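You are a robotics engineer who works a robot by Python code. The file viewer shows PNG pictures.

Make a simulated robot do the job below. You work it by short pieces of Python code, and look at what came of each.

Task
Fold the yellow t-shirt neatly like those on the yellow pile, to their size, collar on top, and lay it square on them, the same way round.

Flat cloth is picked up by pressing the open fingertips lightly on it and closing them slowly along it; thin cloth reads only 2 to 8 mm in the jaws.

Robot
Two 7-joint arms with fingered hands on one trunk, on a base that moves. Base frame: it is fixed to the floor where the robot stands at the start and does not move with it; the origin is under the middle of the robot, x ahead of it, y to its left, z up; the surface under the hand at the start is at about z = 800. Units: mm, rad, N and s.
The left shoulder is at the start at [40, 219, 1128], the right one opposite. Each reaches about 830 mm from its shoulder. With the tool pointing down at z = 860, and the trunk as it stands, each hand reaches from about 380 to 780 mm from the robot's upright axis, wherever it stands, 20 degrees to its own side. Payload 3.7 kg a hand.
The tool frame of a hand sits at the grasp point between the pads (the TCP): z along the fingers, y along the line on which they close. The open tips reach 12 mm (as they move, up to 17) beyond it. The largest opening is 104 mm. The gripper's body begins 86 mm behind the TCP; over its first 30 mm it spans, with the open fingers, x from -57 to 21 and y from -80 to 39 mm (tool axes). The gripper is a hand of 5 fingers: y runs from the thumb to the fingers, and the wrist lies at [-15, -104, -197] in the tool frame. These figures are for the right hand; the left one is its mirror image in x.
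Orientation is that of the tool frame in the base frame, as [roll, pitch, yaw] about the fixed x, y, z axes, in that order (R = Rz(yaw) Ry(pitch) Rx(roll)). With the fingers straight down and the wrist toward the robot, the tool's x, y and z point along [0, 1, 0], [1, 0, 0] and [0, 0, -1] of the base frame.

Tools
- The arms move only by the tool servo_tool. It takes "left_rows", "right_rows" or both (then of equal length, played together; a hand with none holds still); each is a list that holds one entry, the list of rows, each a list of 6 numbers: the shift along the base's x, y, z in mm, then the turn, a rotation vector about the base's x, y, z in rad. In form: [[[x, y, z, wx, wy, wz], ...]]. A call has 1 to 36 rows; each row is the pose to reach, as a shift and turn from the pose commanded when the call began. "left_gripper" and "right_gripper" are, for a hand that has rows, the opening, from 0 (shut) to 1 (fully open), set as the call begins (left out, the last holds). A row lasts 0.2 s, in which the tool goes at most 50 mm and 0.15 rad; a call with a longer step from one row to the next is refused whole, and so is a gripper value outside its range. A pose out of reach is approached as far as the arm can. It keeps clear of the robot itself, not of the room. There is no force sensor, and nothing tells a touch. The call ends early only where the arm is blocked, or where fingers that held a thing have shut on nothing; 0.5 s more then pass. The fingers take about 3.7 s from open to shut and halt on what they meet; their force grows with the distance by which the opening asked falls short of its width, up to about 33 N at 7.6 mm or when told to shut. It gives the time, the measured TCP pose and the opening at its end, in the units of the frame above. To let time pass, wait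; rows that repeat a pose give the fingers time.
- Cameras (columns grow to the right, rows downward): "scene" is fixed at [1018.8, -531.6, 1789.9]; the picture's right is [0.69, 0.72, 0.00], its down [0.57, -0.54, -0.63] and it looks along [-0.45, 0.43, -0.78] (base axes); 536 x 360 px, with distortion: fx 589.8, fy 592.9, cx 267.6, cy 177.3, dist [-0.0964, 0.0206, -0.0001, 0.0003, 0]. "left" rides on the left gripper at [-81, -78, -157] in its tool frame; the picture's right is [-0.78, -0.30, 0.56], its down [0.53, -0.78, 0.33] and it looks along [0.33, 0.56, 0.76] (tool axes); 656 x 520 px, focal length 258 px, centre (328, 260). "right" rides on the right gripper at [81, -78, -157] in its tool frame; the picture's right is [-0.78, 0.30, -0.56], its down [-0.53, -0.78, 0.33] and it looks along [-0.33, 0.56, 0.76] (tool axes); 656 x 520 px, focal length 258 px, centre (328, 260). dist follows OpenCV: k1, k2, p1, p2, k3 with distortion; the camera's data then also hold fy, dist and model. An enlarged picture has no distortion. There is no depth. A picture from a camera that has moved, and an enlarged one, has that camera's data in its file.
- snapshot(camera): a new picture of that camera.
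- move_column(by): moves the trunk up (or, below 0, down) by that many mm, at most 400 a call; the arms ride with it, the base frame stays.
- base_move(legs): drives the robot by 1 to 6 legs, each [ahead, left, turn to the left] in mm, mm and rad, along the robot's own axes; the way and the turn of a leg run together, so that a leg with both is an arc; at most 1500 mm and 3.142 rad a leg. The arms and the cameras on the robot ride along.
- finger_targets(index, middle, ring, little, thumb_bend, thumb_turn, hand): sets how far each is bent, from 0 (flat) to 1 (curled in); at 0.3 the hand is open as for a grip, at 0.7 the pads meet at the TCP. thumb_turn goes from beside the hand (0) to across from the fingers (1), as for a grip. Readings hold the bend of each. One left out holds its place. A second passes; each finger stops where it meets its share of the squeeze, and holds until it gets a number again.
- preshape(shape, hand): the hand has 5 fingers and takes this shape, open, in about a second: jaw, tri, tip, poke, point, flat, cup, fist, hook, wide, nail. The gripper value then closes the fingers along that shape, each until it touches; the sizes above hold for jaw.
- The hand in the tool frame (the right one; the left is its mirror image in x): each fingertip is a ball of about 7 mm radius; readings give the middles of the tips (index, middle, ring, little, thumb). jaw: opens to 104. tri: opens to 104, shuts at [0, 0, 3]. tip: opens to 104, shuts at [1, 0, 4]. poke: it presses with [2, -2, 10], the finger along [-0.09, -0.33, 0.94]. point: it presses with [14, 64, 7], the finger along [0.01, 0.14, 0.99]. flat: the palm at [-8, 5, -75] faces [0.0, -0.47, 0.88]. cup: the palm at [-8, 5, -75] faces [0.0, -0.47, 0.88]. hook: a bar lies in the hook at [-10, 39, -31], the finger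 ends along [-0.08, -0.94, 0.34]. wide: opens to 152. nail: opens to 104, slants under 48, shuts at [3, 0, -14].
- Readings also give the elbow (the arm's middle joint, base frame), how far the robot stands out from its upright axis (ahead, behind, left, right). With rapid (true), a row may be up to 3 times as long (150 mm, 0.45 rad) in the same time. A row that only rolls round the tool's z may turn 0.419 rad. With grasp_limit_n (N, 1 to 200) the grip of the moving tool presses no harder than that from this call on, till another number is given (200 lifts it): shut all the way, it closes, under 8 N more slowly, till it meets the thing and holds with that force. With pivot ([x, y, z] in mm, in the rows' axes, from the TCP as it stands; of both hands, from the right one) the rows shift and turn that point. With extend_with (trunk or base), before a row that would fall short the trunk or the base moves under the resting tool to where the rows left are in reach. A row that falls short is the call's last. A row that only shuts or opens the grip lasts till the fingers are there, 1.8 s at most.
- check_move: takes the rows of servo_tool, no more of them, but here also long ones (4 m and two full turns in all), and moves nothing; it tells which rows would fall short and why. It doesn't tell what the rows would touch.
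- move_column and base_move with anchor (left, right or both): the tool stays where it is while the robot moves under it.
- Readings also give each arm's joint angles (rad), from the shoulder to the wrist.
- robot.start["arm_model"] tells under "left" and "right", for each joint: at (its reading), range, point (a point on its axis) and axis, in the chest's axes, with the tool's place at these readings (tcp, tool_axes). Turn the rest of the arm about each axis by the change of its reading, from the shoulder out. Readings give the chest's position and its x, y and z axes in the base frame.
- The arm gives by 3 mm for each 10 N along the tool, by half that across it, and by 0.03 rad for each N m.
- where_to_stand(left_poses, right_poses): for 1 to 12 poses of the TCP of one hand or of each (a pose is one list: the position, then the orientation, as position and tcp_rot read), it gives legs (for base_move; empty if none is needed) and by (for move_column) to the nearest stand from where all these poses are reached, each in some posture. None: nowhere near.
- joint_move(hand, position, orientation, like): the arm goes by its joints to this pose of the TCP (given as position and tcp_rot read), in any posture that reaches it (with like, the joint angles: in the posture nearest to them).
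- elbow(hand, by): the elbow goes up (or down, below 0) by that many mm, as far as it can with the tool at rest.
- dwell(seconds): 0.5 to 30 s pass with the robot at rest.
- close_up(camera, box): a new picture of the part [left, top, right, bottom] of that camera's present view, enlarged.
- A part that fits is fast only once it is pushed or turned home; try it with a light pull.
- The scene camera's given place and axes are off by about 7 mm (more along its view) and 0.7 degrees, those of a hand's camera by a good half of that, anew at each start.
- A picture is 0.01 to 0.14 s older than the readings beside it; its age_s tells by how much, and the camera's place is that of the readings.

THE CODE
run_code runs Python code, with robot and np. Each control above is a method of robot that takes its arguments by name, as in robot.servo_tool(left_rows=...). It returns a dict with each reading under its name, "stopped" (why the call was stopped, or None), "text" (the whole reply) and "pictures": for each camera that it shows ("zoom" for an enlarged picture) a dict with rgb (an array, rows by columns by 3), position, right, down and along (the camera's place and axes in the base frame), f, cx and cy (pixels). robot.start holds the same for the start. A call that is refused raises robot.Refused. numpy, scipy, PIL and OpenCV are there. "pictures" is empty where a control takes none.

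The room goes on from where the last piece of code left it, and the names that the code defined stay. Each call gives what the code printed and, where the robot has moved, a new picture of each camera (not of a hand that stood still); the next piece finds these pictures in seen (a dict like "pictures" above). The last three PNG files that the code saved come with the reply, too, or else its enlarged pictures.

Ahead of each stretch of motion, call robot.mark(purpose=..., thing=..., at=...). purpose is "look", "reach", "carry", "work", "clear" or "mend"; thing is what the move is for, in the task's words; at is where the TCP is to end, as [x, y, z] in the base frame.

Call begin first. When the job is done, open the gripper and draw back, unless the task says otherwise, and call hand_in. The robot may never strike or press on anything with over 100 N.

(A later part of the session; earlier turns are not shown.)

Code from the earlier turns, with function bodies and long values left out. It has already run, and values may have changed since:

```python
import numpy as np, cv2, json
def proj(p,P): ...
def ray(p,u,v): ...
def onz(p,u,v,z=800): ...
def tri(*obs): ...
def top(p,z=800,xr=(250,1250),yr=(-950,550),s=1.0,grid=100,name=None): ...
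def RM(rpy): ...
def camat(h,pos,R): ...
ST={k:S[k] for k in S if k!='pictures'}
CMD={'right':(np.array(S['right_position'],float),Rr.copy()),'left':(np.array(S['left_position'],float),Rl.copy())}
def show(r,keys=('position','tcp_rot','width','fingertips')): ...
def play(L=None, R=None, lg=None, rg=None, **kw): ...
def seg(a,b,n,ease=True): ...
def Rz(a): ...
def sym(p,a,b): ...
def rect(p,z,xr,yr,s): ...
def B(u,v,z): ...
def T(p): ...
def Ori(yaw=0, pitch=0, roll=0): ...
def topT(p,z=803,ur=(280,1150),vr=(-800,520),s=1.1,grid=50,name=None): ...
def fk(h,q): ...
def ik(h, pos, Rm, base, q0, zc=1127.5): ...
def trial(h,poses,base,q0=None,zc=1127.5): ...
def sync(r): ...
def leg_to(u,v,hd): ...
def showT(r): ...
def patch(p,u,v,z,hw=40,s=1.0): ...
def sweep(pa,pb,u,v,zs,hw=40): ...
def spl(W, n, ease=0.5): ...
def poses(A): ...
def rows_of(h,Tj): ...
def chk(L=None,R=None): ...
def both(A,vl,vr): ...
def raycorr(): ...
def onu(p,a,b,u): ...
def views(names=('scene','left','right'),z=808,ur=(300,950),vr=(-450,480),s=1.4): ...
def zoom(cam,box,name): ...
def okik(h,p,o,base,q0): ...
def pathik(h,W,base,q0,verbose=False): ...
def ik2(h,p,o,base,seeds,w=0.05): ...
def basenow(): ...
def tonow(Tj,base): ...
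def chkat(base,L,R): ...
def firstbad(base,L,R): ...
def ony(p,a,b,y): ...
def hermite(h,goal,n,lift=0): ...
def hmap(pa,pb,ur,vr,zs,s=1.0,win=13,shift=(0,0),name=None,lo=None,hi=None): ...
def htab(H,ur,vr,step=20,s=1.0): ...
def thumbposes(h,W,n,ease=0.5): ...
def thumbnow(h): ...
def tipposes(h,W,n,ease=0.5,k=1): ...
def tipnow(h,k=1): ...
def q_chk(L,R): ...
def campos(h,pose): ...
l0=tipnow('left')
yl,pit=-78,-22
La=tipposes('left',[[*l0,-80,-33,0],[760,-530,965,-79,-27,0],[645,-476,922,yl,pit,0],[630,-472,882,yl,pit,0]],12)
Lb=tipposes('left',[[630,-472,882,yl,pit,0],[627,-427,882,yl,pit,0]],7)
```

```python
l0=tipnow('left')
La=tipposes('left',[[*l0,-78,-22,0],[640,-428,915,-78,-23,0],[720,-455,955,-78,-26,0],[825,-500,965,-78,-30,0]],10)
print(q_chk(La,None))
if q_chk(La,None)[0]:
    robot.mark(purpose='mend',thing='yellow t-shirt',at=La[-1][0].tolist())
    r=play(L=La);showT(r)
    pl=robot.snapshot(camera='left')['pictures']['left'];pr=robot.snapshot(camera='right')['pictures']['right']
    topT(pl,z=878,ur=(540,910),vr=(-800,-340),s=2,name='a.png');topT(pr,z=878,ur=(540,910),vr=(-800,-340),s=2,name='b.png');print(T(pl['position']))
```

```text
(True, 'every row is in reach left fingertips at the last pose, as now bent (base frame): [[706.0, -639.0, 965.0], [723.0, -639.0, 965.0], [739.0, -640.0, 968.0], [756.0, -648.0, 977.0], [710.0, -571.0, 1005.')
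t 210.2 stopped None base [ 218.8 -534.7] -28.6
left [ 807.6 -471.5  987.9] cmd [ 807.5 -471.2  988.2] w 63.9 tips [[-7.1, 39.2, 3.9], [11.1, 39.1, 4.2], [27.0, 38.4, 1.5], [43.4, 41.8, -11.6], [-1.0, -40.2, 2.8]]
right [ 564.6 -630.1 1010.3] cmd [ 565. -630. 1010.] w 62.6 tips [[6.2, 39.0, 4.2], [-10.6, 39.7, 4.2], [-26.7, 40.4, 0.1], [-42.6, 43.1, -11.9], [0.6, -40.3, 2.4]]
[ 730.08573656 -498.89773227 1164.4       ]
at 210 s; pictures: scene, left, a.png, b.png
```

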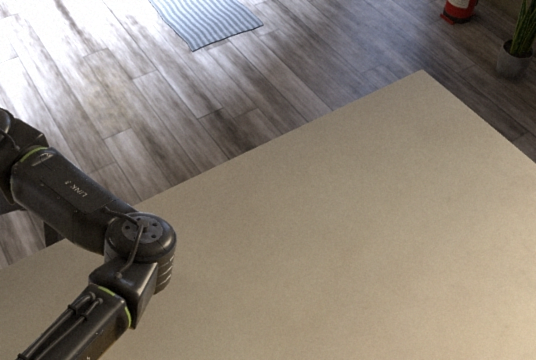

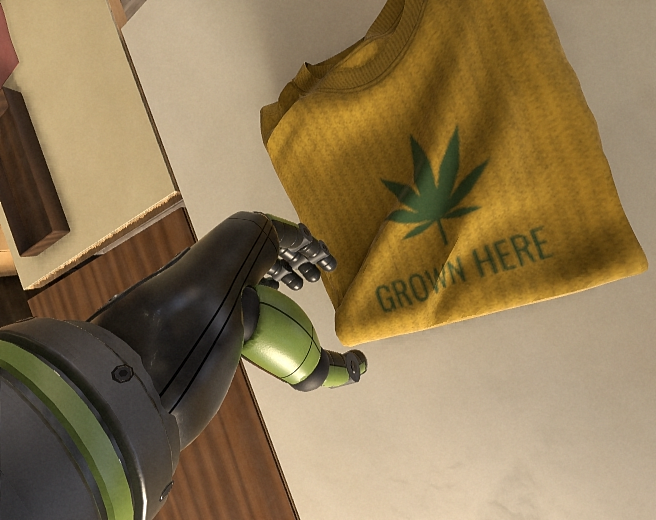

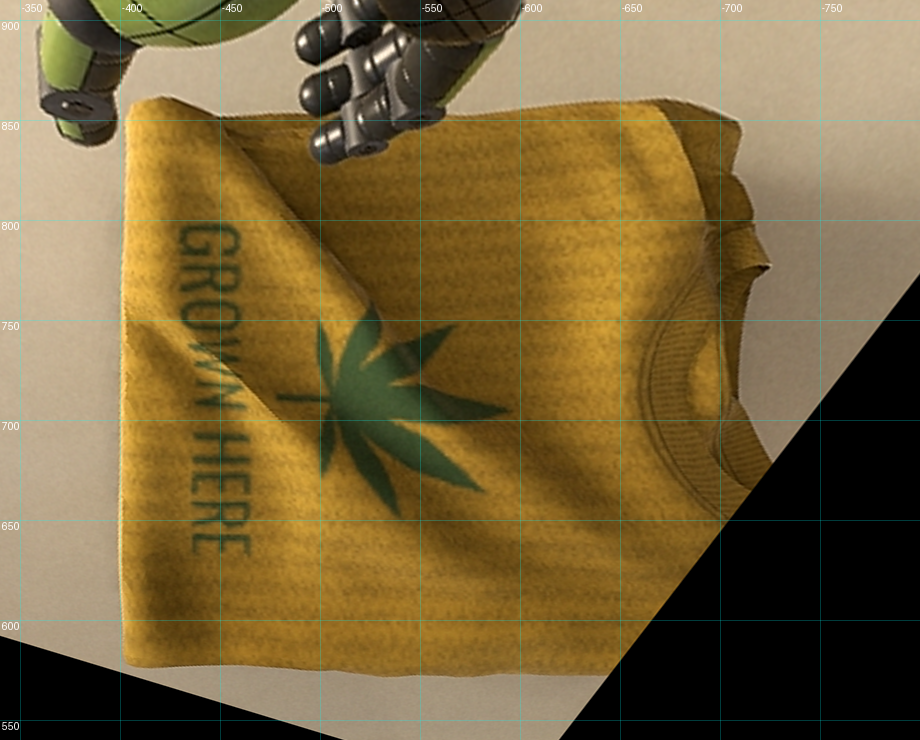

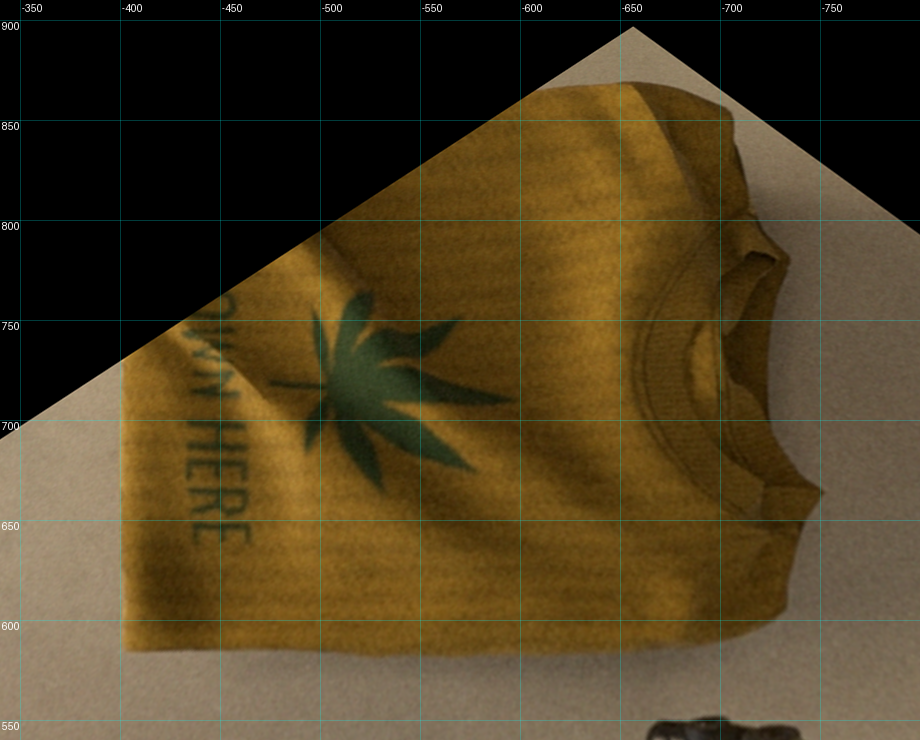

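```python
c0=T(CMD['left'][0])
La=poses(spl([[*c0,-78,-30,0],[808,-620,975,-79,-33,0],[808,-712,930,-80,-35,0]],10))
print(q_chk(La,None))
if q_chk(La,None)[0]:
    robot.mark(purpose='mend',thing='yellow t-shirt',at=La[-1][0].tolist())
    r=play(L=La,lg=0.33);showT(r)
    pl=robot.snapshot(camera='left')['pictures']['left'];pr=robot.snapshot(camera='right')['pictures']['right']
    topT(pl,z=878,ur=(570,900),vr=(-800,-580),s=3,name='a.png');print(T(pl['position']))
    za=zoom('left',[270,210,500,400],'l.png');zb=zoom('right',[20,0,260,190],'r.png')
```

```text
(True, 'every row is in reach left fingertips at the last pose, as now bent (base frame): [[662.0, -874.0, 904.0], [680.0, -874.0, 904.0], [696.0, -876.0, 907.0], [712.0, -886.0, 916.0], [669.0, -810.0, 950.0')
t 212.9 stopped None base [ 218.8 -534.7] -28.6
left [ 808.6 -713.2  929.8] cmd [ 808. -712.  930.] w 34.7 tips [[-6.6, 23.3, 4.2], [10.6, 24.4, 4.0], [27.1, 25.0, 1.0], [42.6, 27.5, -11.3], [-0.3, -25.4, 3.1]]
right [ 564.5 -630.4 1010.3] cmd [ 565. -630. 1010.] w 62.6 tips [[6.2, 39.0, 4.2], [-10.6, 39.7, 4.2], [-26.7, 40.4, 0.1], [-42.6, 43.1, -11.9], [0.6, -40.3, 2.4]]
[ 732.85928393 -752.61644943 1104.3       ]
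at 213 s; pictures: scene, left, a.png, l.png, r.png
```

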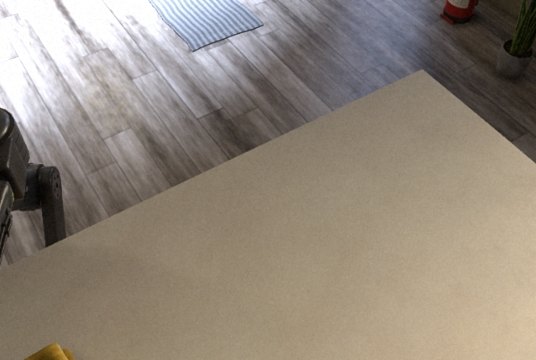

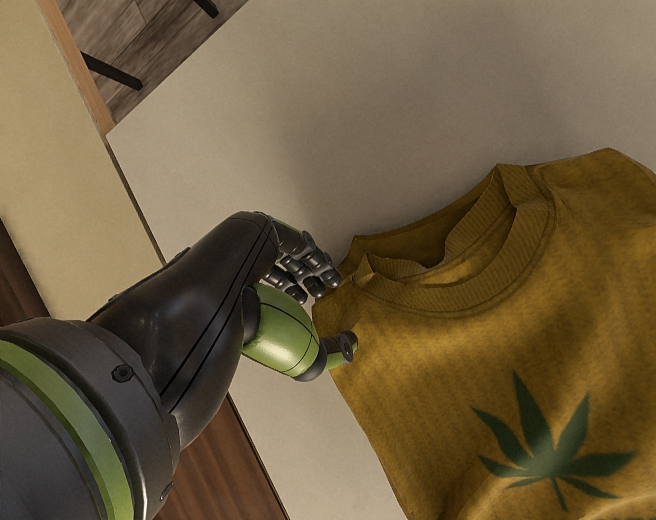

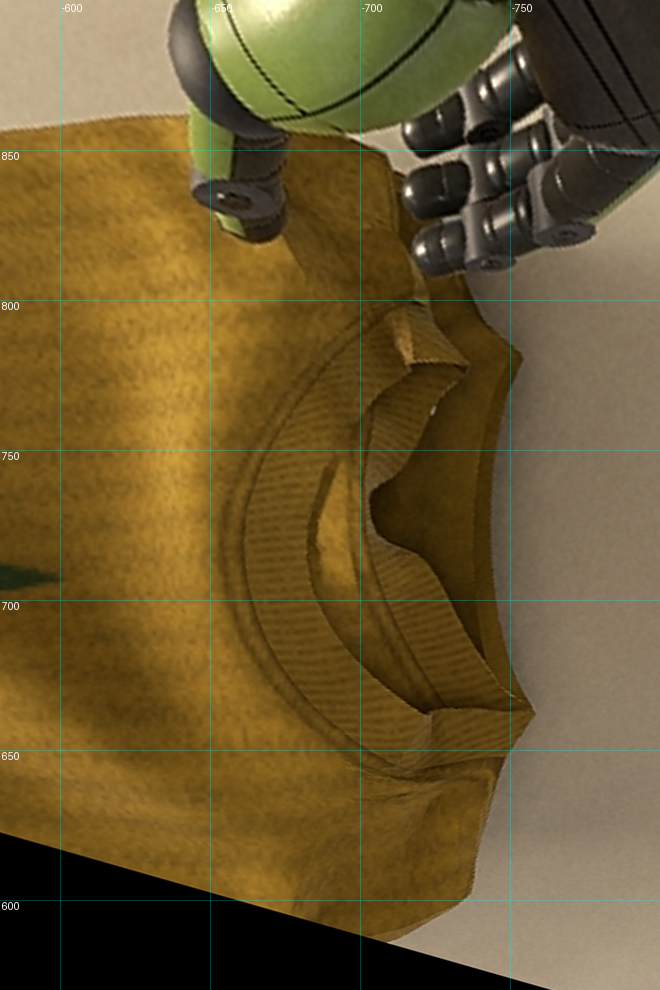

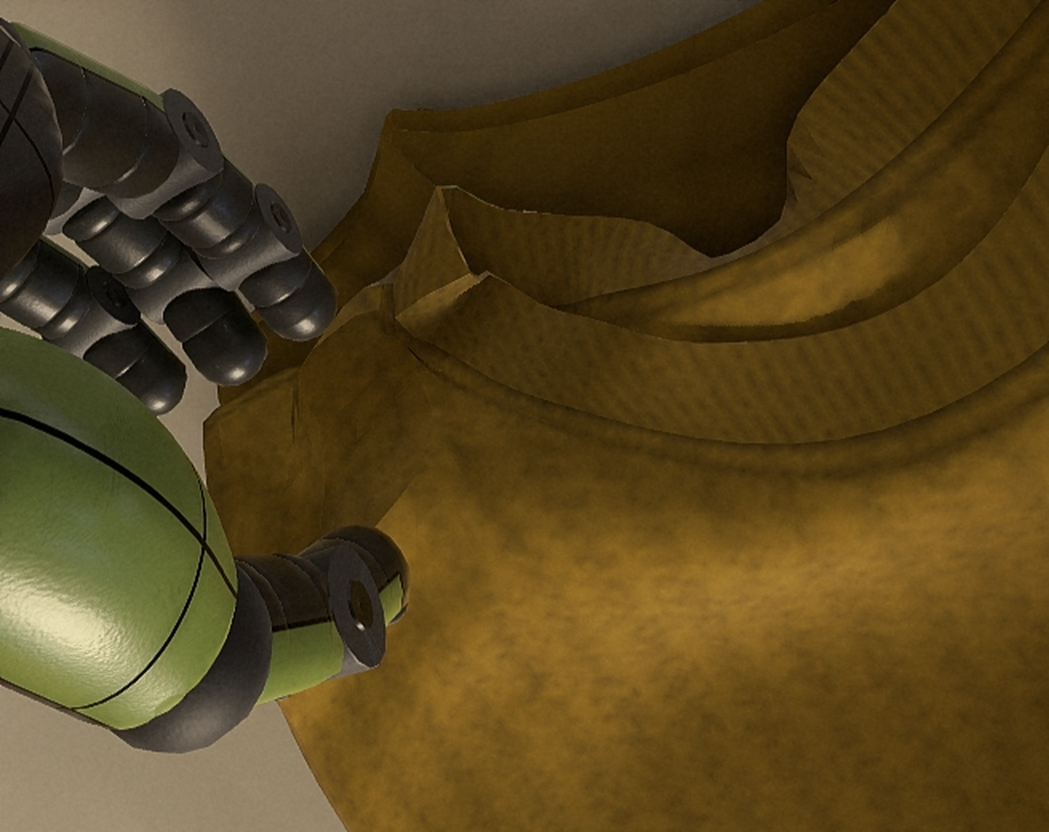

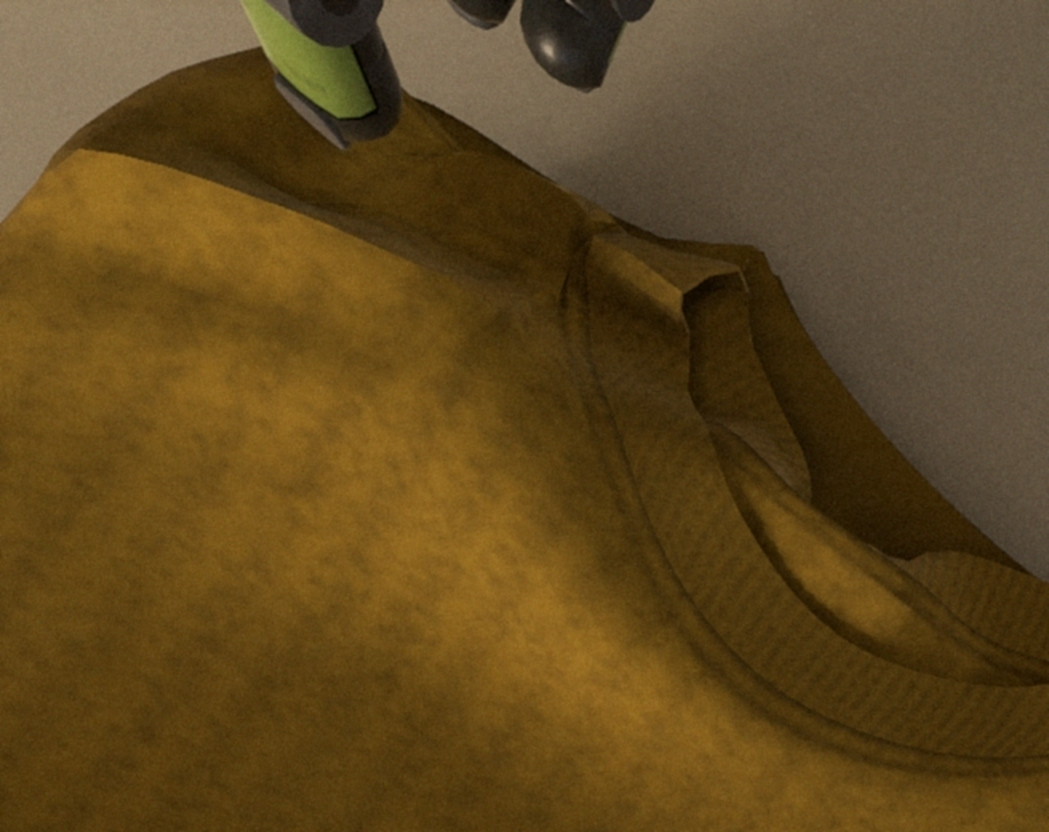

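```python
k=1/1.6
for nm,l,rr in (('collar tip',(445,187),(742,270)),('neck base',(388,285),(592,230)),('kink',(298,372),(462,150)),('rib kink',(487,273),(683,292)),('rib kink2',(398,320),(592,240)),('pile tip',(392,120),(762,250))):
    X,e=tri((za,l[0]*k,l[1]*k),(zb,rr[0]*k,rr[1]*k));print(nm,T(X).round(),e,[T(onz(za,l[0]*k,l[1]*k,z)).round()[:2] for z in (870,885)])
for nm,l in (('corner',(205,425)),('edge mid',(330,325)),('pile corner',(218,390))):
    print(nm,[T(onz(za,l[0]*k,l[1]*k,z)).round() for z in (850,870,885)])
# where the left index tip is seen against where it is told
p,M=CMD['left'];print(T(p+M@np.array(ST['left_fingertips'][0])),proj(za,(p+M@np.array(ST['left_fingertips'][0]))[None])*1.6,proj(zb,(p+M@np.array(ST['left_fingertips'][0]))[None])*1.6)
X,e=tri((za,303*k,308*k),(zb,565*k,45*k));print(T(X),e)
```

```text
collar tip [ 781. -733.  869.] [2.9, 2.9] [array([ 779., -735.]), array([ 776., -736.])]
neck base [ 804. -717.  868.] [5.2, 5.2] [array([ 799., -720.]), array([ 794., -722.])]
kink [ 828. -708.  871.] [3.1, 3.1] [array([ 826., -709.]), array([ 820., -712.])]
rib kink [ 778. -715.  887.] [3.4, 3.4] [array([ 778., -715.]), array([ 775., -717.])]
rib kink2 [ 800. -712.  877.] [2.7, 2.7] [array([ 800., -712.]), array([ 796., -715.])]
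pile tip [ 793. -749.  840.] [4.2, 4.2] [array([ 783., -752.]), array([ 780., -752.])]
corner [array([ 863., -702.,  850.]), array([ 853., -706.,  870.]), array([ 845., -709.,  885.])]
edge mid [array([ 821., -713.,  850.]), array([ 814., -717.,  870.]), array([ 809., -719.,  885.])]
pile corner [array([ 855., -709.,  850.]), array([ 846., -712.,  870.]), array([ 839., -715.,  885.])]
[ 804.39623797 -729.5699351   913.19523045] [[291.21743232 302.88726855]] [[590.84305184  46.02063071]]
[ 804.80087451 -726.88799195  913.25897849] [2.2, 2.2]
at 213 s; pictures: none, as the robot has not moved
```

```python
c0=T(CMD['left'][0])
La=poses(spl([[*c0,-80,-35,0],[807,-718,902,-80,-33,0],[807,-717,882.5,-80,-32,0]],5))
g1=poses([[806,-711,873,-80,-32,0]])[0]
Lb=seg(La[-1],g1,6,ease=False)+[g1]*2
print(q_chk(La+Lb,None))
robot.mark(purpose='mend',thing='yellow t-shirt',at=g1[0].tolist())
r=play(L=La);showT(r)
za=zoom('left',[270,220,430,380],'l0.png')
r=play(L=Lb,lg=0.0);showT(r)
za=zoom('left',[270,220,430,380],'l.png');zb=zoom('right',[20,0,260,190],'r.png')
```

```text
(True, 'every row is in reach left fingertips at the last pose, as now bent (base frame): [[661.0, -861.0, 857.0], [678.0, -861.0, 857.0], [694.0, -864.0, 859.0], [710.0, -873.0, 869.0], [667.0, -820.0, 884.0')
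t 214.8 stopped None base [ 218.8 -534.7] -28.6
left [ 807.5 -717.9  882.1] cmd [ 807.  -717.   882.5] w 34.7 tips [[-6.6, 23.3, 4.2], [10.6, 24.4, 4.0], [27.1, 25.0, 1.0], [42.6, 27.5, -11.3], [-0.3, -25.4, 3.1]]
right [ 564.5 -630.8 1010.2] cmd [ 565. -630. 1010.] w 62.6 tips [[6.2, 39.0, 4.2], [-10.6, 39.7, 4.2], [-26.7, 40.4, 0.1], [-42.6, 43.1, -11.9], [0.6, -40.3, 2.4]]
t 217.2 stopped None base [ 218.8 -534.7] -28.6
left [ 806.1 -711.5  873.1] cmd [ 806. -711.  873.] w 0.0 tips [[-6.4, 6.5, 5.0], [11.3, 4.1, 5.2], [28.5, 0.4, -0.2], [42.1, 1.3, -13.0], [0.7, -8.4, 4.4]]
right [ 564.4 -630.8 1010.3] cmd [ 565. -630. 1010.] w 62.6 tips [[6.2, 39.0, 4.2], [-10.6, 39.7, 4.2], [-26.7, 40.4, 0.1], [-42.6, 43.1, -11.9], [0.6, -40.3, 2.4]]
at 218 s; pictures: scene, left, l0.png, l.png, r.png
```

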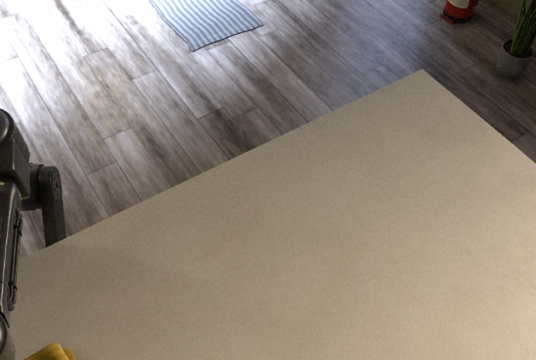

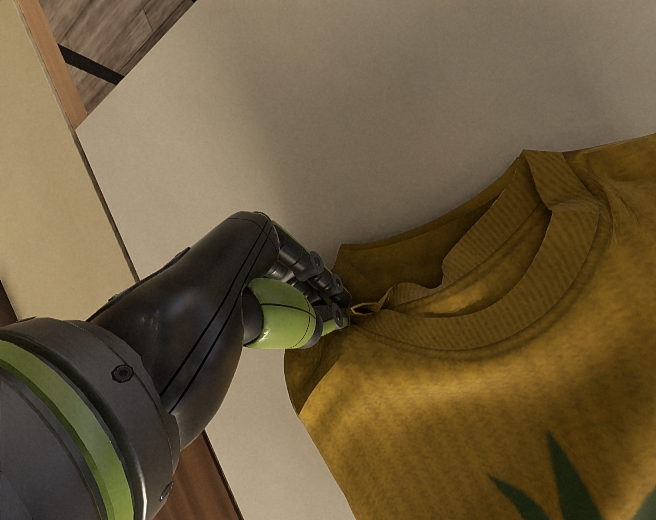

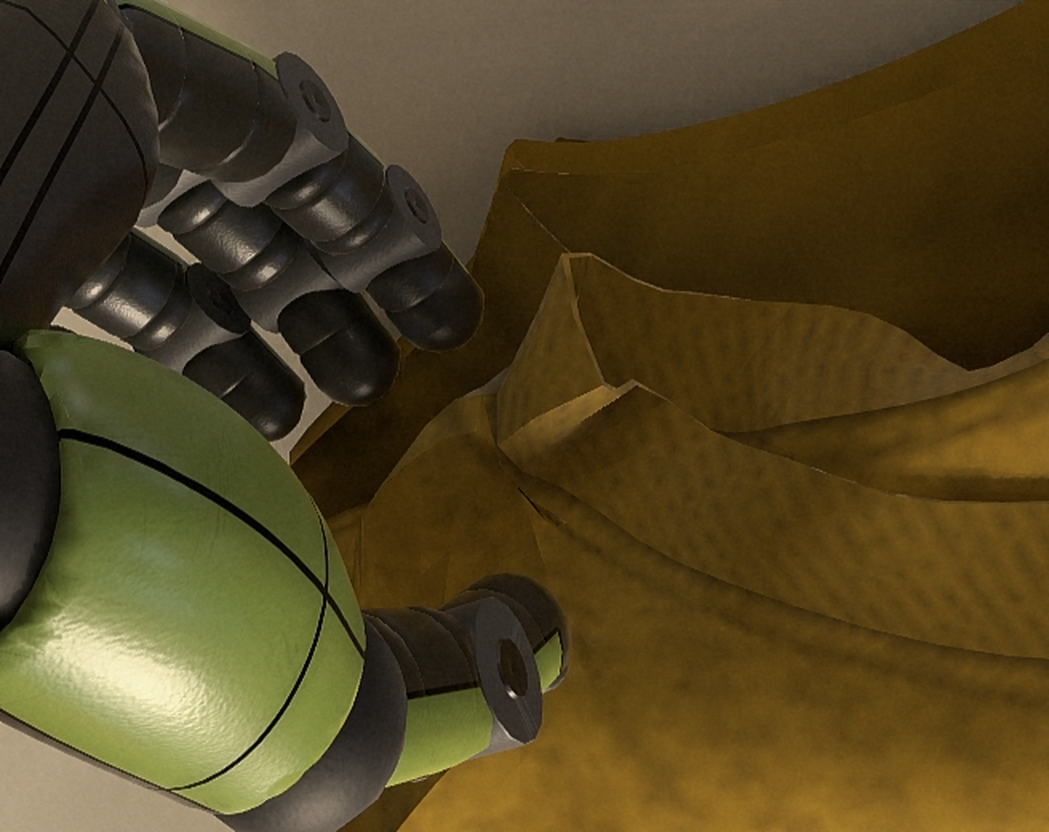

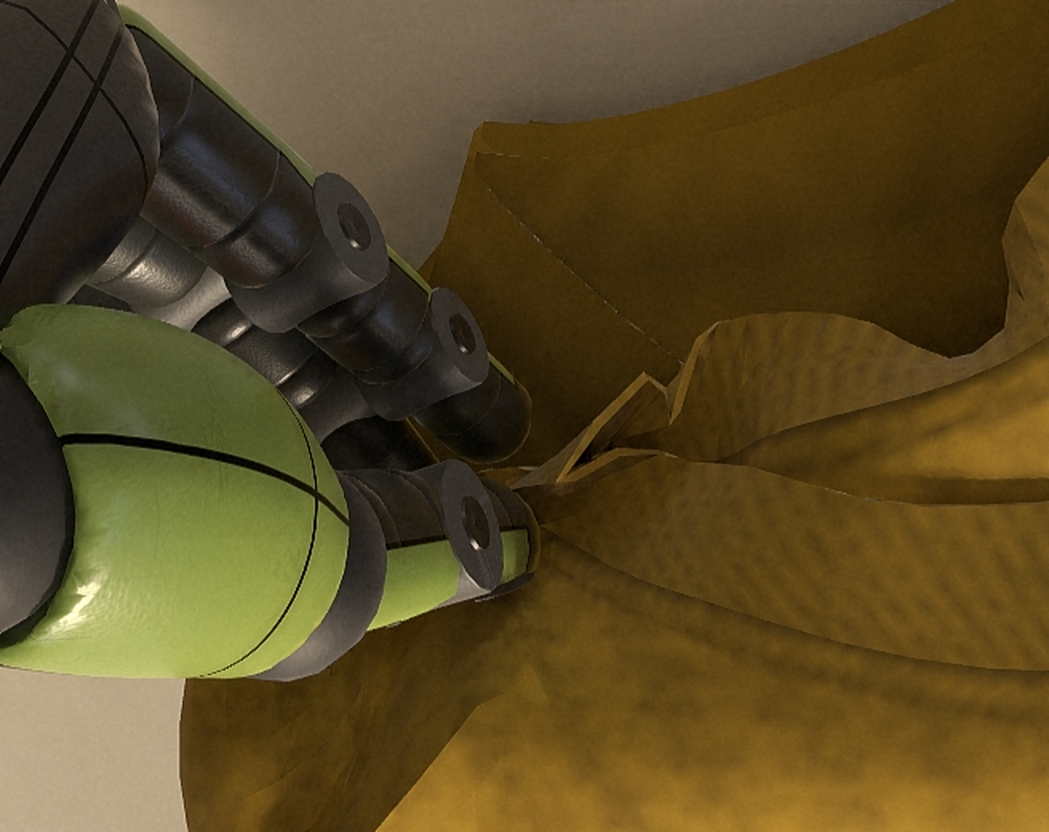

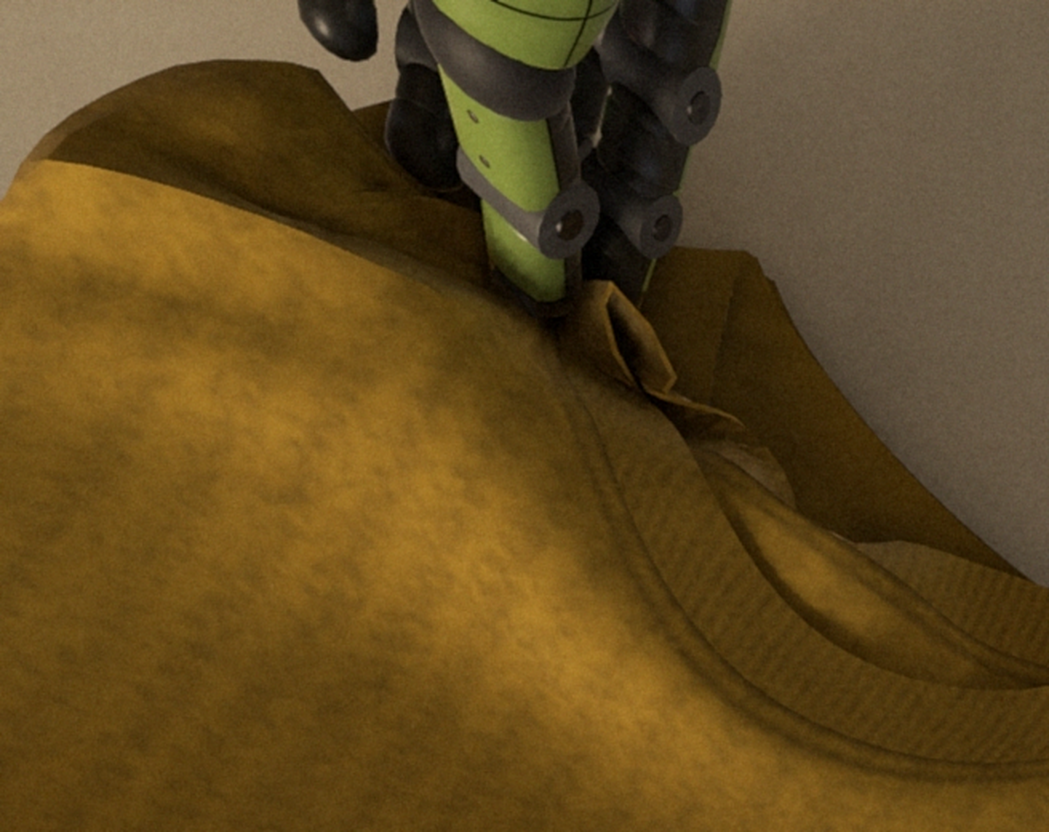

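```python
c0=T(CMD['left'][0])
La=poses(spl([[*c0,-80,-32,0],[809,-722,884,-80,-36,0],[816,-742,886,-80,-40,0]],7))
print(q_chk(La,None))
robot.mark(purpose='mend',thing='yellow t-shirt',at=La[-1][0].tolist())
r=play(L=La);showT(r)
pl=robot.snapshot(camera='left')['pictures']['left'];pr=robot.snapshot(camera='right')['pictures']['right']
topT(pr,z=878,ur=(540,910),vr=(-800,-340),s=2,name='b.png')
za=zoom('left',[270,220,430,380],'l.png')
```

```text
(False, 'left hand would fall short: row 4, 5, 6, 7 (row 4: the arm is stretched; short by 4.0 mm and 0.017 rad; no clear posture reaches the last pose from here; it does with the base 100.0 mm ahead and 0.0 t')
t 219.7 stopped None base [ 218.8 -534.7] -28.6
left [ 810.1 -725.6  884.4] cmd [ 816. -742.  886.] w 0.0 tips [[-7.3, 5.3, 5.0], [12.3, 1.6, 5.2], [28.5, 0.4, -0.2], [42.1, 1.3, -13.0], [1.4, -7.4, 4.1]]
right [ 564.2 -631.4 1010.3] cmd [ 565. -630. 1010.] w 62.6 tips [[6.2, 39.0, 4.2], [-10.6, 39.7, 4.2], [-26.7, 40.4, 0.1], [-42.6, 43.1, -11.9], [0.6, -40.3, 2.4]]
at 220 s; pictures: scene, left, b.png, l.png
```

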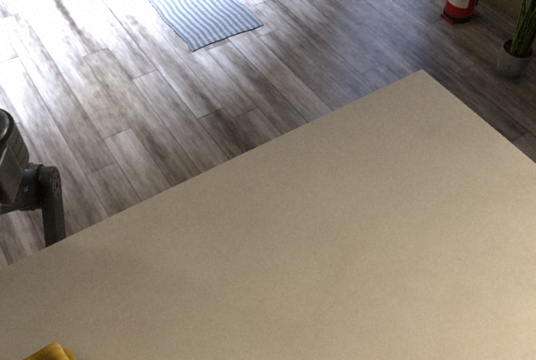

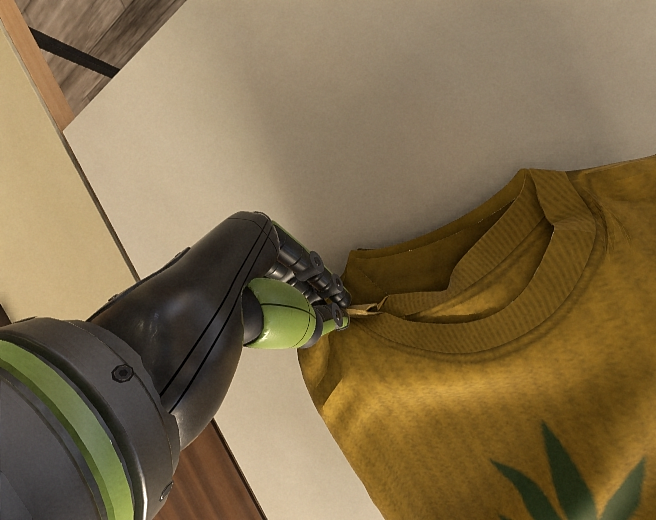

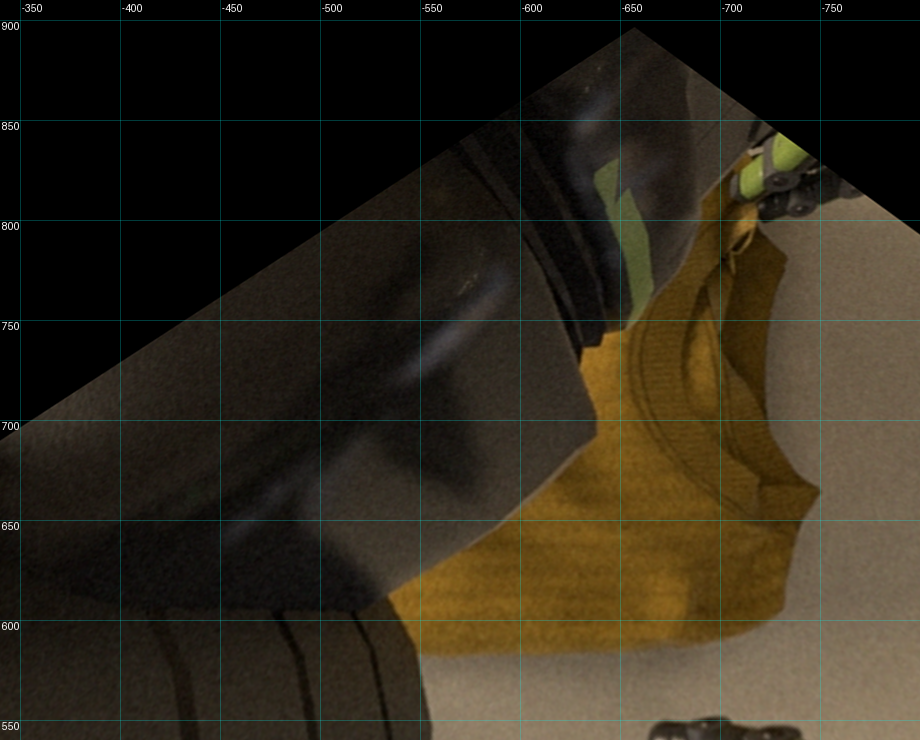

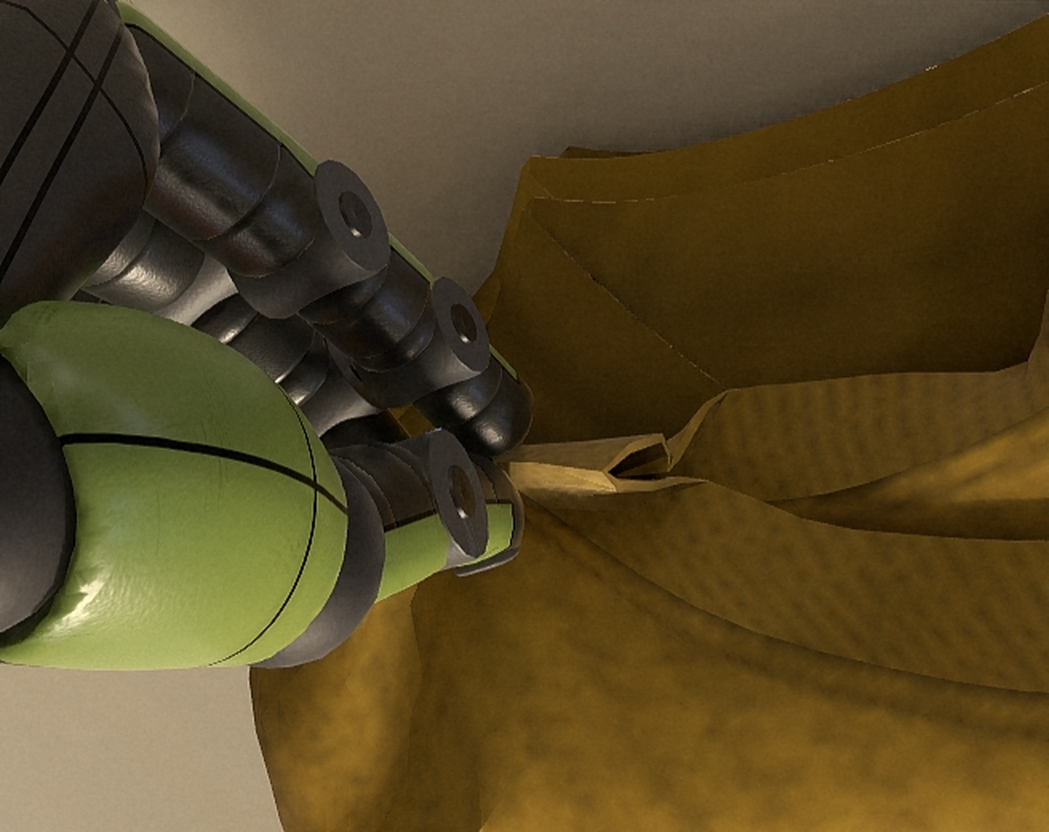

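```python
print(r['text'][:500])
CMD['left']=(np.array(r['left_position'],float),RM(r['left_tcp_rot']))
ok=False
for pit in (-30,-26,-22,-16):
    g=poses([[817,-744,884,-80,pit,0]])[0];La=seg(CMD['left'],g,5)
    o=q_chk(La,None);print(pit,o)
    if o[0]: ok=True;break
if ok:
    robot.mark(purpose='mend',thing='yellow t-shirt',at=g[0].tolist())
    r=play(L=La);showT(r)
    pl=robot.snapshot(camera='left')['pictures']['left']
    topT(pl,z=878,ur=(570,900),vr=(-800,-540),s=3,name='a.png')
    za=zoom('left',[270,220,430,380],'l.png')
```

```text
t: 219.7
left_position: [668.8, -857.6, 884.4]
left_tcp_rot: [-2.501, 0.0, -0.003]
left_width: 0.0
left_shape: jaw
left_bend: [0.69, 0.71, 0.72, 0.72, 0.7, 1.0]
left_fingertips: [[-7.3, 5.3, 5.0], [12.3, 1.6, 5.2], [28.5, 0.4, -0.2], [42.1, 1.3, -13.0], [1.4, -7.4, 4.1]]
left_joint angles: [1.527, -0.119, -1.391, 0.175, 1.382, -1.553, -0.607]
left_elbow: [499.2, -660.0, 1115.0]
left hand out of reach, approached as far as the arm can: row 4 (row 4: the arm is stretched; short by 4.0 mm and 0.017
-30 (True, 'every row is in reach left fingertips at the last pose, as now bent (base frame): [[665.0, -878.0, 877.0], [684.0, -875.0, 879.0], [700.0, -876.0, 884.0], [715.0, -884.0, 895.0], [673.0, -868.0, 884.0')
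t 221.9 stopped None base [ 218.8 -534.7] -28.6
left [ 816.3 -743.   884. ] cmd [ 817. -744.  884.] w 0.0 tips [[-7.3, 5.3, 5.0], [12.3, 1.6, 5.2], [28.5, 0.4, -0.2], [42.1, 1.3, -13.0], [1.4, -7.4, 4.1]]
right [ 564.6 -631.  1010.3] cmd [ 565. -630. 1010.] w 62.6 tips [[6.2, 39.0, 4.2], [-10.6, 39.7, 4.2], [-26.7, 40.4, 0.1], [-42.6, 43.1, -11.9], [0.6, -40.3, 2.4]]
at 223 s; pictures: scene, left, a.png, l.png
```

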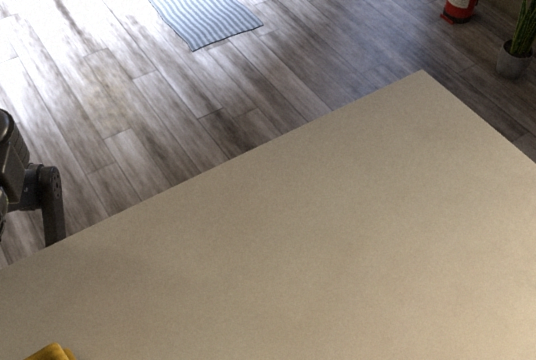

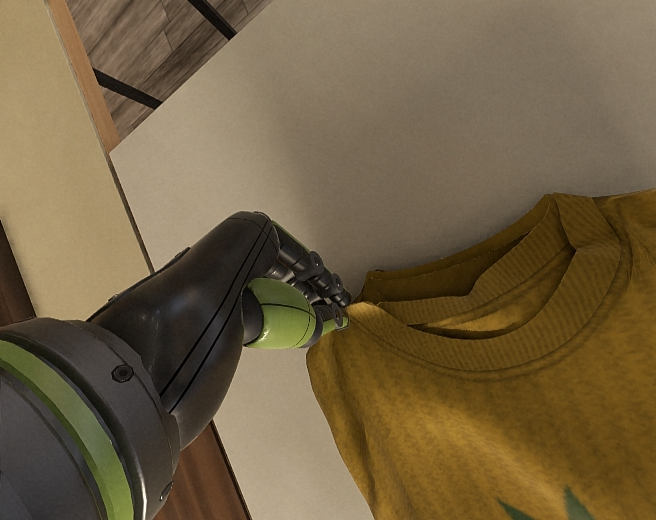

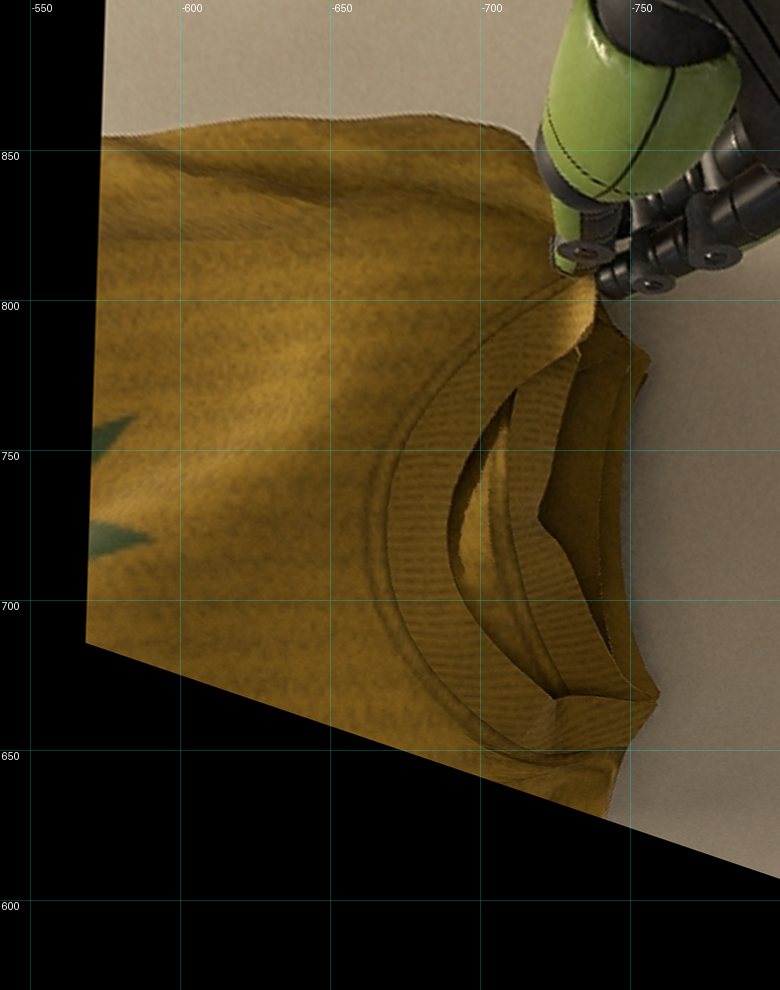

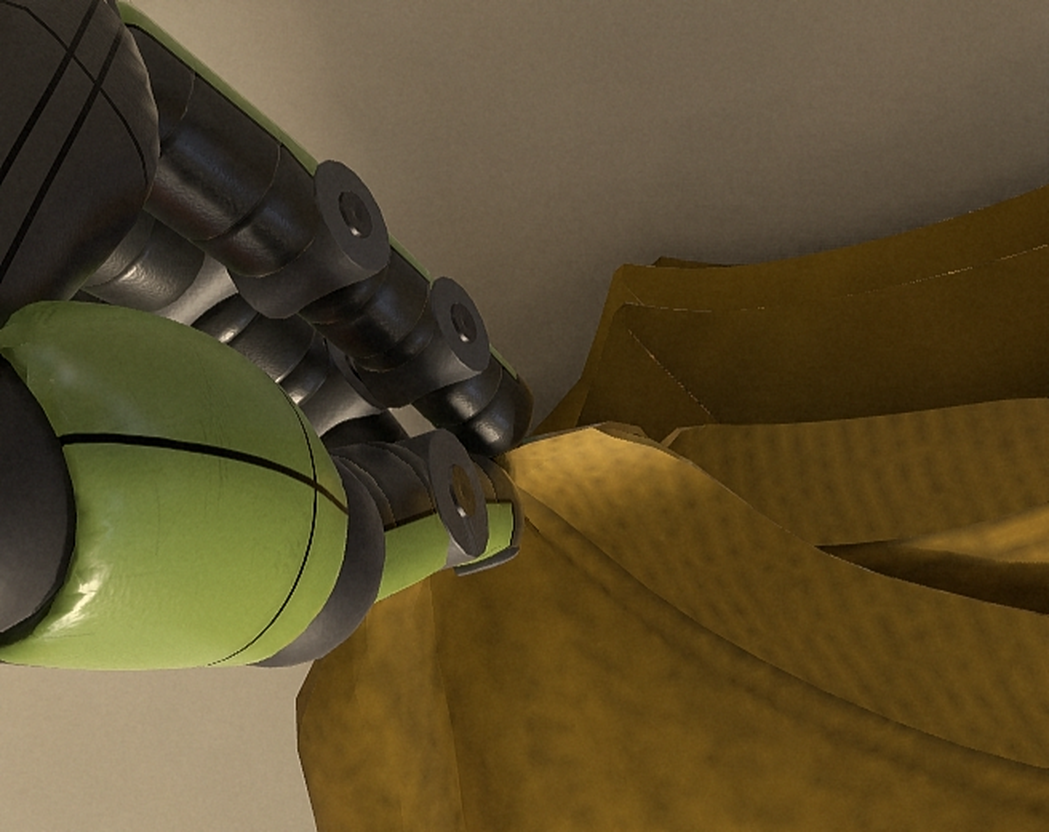

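```python
g=poses([[816,-744,880,-80,-30,0]])[0];g2=poses([[817,-750,888,-80,-27,0]])[0]
La=seg(CMD['left'],g,2)+[g]*2+seg(g,g2,3)+poses(spl([[817,-750,888,-80,-27,0],[822,-748,935,-80,-27,0],[850,-660,1000,-80,-31,0],[860,-570,1020,-80,-33,0]],11))
o=q_chk(La,None);print(o)
if o[0]:
    robot.mark(purpose='clear',thing='yellow t-shirt',at=La[-1][0].tolist())
    r=play(L=La,lg=0.8);showT(r)
    pl=robot.snapshot(camera='left')['pictures']['left'];pr=robot.snapshot(camera='right')['pictures']['right']
    topT(pl,z=878,ur=(540,910),vr=(-800,-340),s=2,name='a.png');topT(pr,z=878,ur=(540,910),vr=(-800,-340),s=2,name='b.png');print(T(pl['position']))
```

```text
(True, 'every row is in reach left fingertips at the last pose, as now bent (base frame): [[738.0, -714.0, 1013.0], [757.0, -711.0, 1015.0], [773.0, -712.0, 1020.0], [788.0, -721.0, 1030.0], [746.0, -704.0, 1')
t 229.8 stopped None base [ 218.8 -534.7] -28.6
left [ 859.4 -568.8 1020.3] cmd [ 860. -570. 1020.] w 83.7 tips [[-5.7, 48.8, 4.5], [11.3, 49.4, 4.3], [28.1, 48.6, -0.3], [42.5, 49.3, -16.1], [-0.1, -49.1, 2.7]]
right [ 564.7 -630.3 1010.2] cmd [ 565. -630. 1010.] w 62.6 tips [[6.2, 39.0, 4.2], [-10.6, 39.7, 4.2], [-26.7, 40.4, 0.1], [-42.6, 43.1, -11.9], [0.6, -40.3, 2.4]]
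[ 782.2205978  -602.29964833 1195.5       ]
at 230 s; pictures: scene, left, a.png, b.png
```

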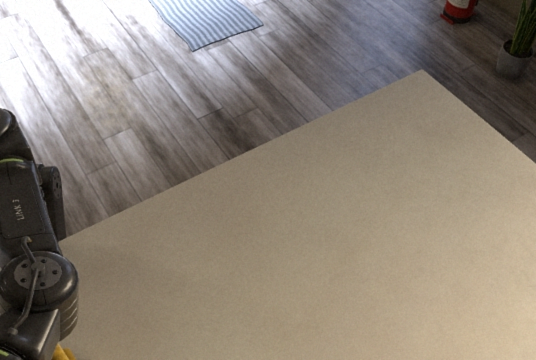

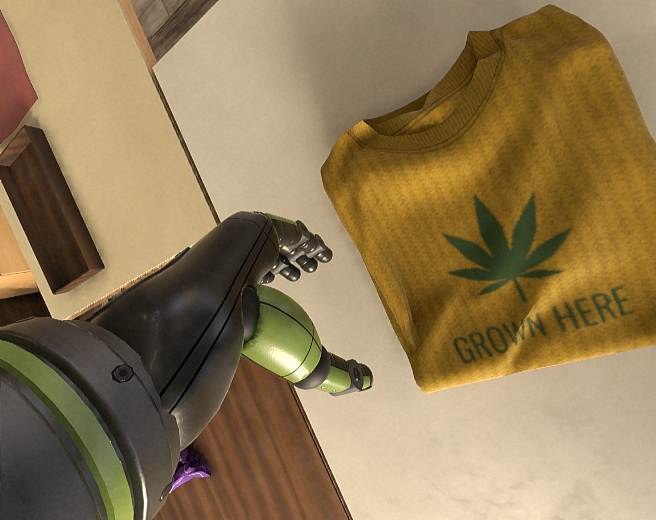

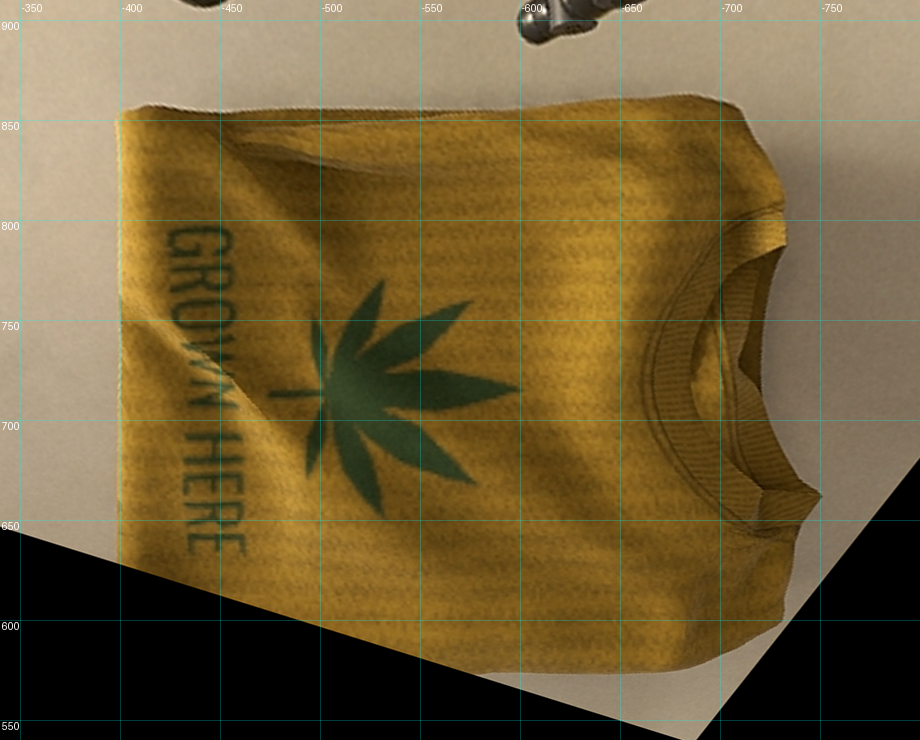

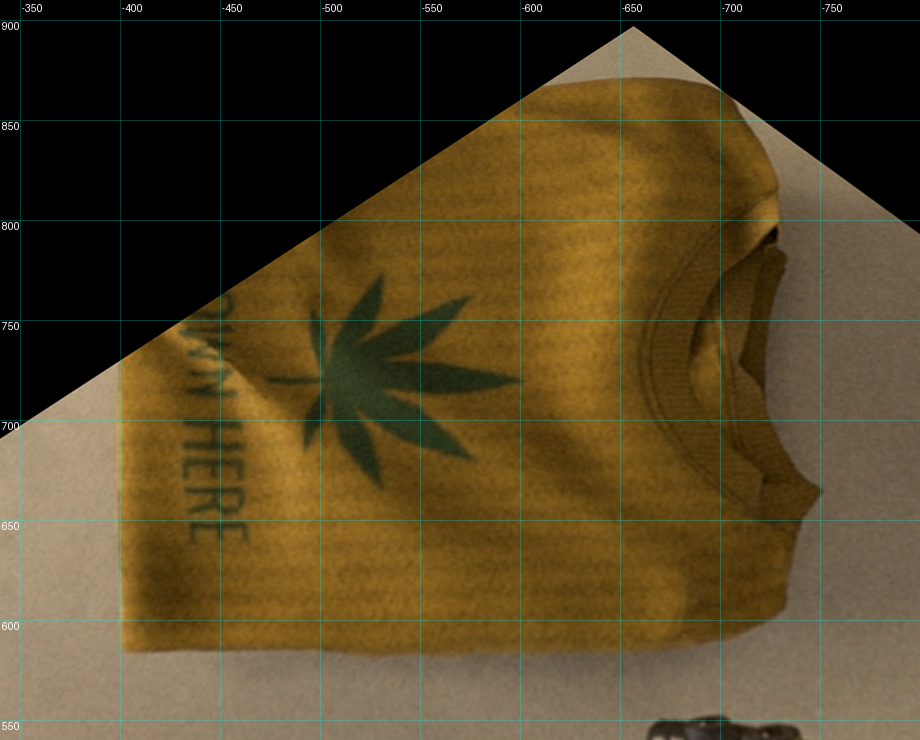

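```python
zl=robot.close_up(camera='left',box=[310,0,656,410])['pictures']['zoom'];zr=robot.close_up(camera='right',box=[0,0,340,420])['pictures']['zoom']
ur=(570,880);vr=(-770,-390)
H=hmap(zl,zr,ur,vr,np.arange(850,935,2),shift=(4,-2));htab(H,ur,vr,step=16)
a=zoom('left',[310,0,656,410],'l.png');b=zoom('right',[0,0,340,420],'r.png');c=zoom('left',[310,0,540,200],'l2.png')
```

```text
-398 -414 -430 -446 -462 -478 -494 -510 -526 -542 -558 -574 -590 -606 -622 -638 -654 -670 -686 -702 -718 -734 -750 -766
 872    .    .    .    .    .    .    .    .    .    .    .    .    .    .    .  850    .    .    .    .    .    .    .    .
 856    .    .    .    .    .    .    .    .    .    .    .    .    .    .    .    .  890  870    .    .    .    .    .    .
 840    .    .    .    .    .    .    .    .    .    .    .    .    .    .    .  894  892  892  886  864  858    .    .    .
 824    .    .    .    .    .    .    .    .    .    .  850    .    .    .  892  894  894  892  886  878  856    .    .    .
 808    .    .    .    .    .    .    .    .    .  850  850  850  850  852  854  860  892  894  888  880  884    .    .    .
 792    .    .    .    .    .    .    .    .  850  850  850  902  902  850  910  860  916  894  884  882  892    .    .    .
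 776    .    .    .    .    .  852  870  874  878  878  878  902  904  904  906  912  916  892  888  878  890  862  862    .
 760    .    .    .    .  850    .  880  880  880  874  876  876  876  904  906  890  892  892  886  882  882  864  858    .
 744    .    .    .    .  880  880  892  884  880  876  876  876  876  878  906  890  894  892  888  886  880  870  860    .
 728    .    .  878  882  882  882  884  888  882  880  876  876  876  878  928  890  896  896  888  882  874  868  850    .
 712  850    .  882  880  884  884  884  886  888  888  886  882  880  880  884  890  892  892  886  922  868  870    .    .
 696  854  886  884  884  882  888  894  894  890  890  890  888  888  886  886  890  890  884  886  884    .  852  850    .
 680  892  886  886  886  884  886  898  898  896  894  894  894  894  892  890  890  892  892  890  886  882  858  866  850
 664  888  884  886  884  884  886  894  898  900  900  894  894  896  896  896  894  894  896  894  890  878  876  872  868
 648  856  882  882  882  882  886  890  896  898  900  898  896  894  896  896  898  898  896  896  892  886  878  876    .
 632  856    .    .  880  882  884  888  892  894  896  898  898  898  896  896  898  898  898  894  890  886  880    .  868
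 616    .    .    .    .    .  856  862  864  866  892  896  898  898  898  898  896  898  900  894  888  884    .    .    .
 600    .    .    .    .  858  864    .    .  894    .  868  872  872  872  898  898  900  898  892  886    .    .    .    .
 584    .    .    .    .    .    .    .    .    .    .    .    .  874  874  872    .  870  898  892  858    .    .    .    .
at 230 s; pictures: l.png, r.png, l2.png
```

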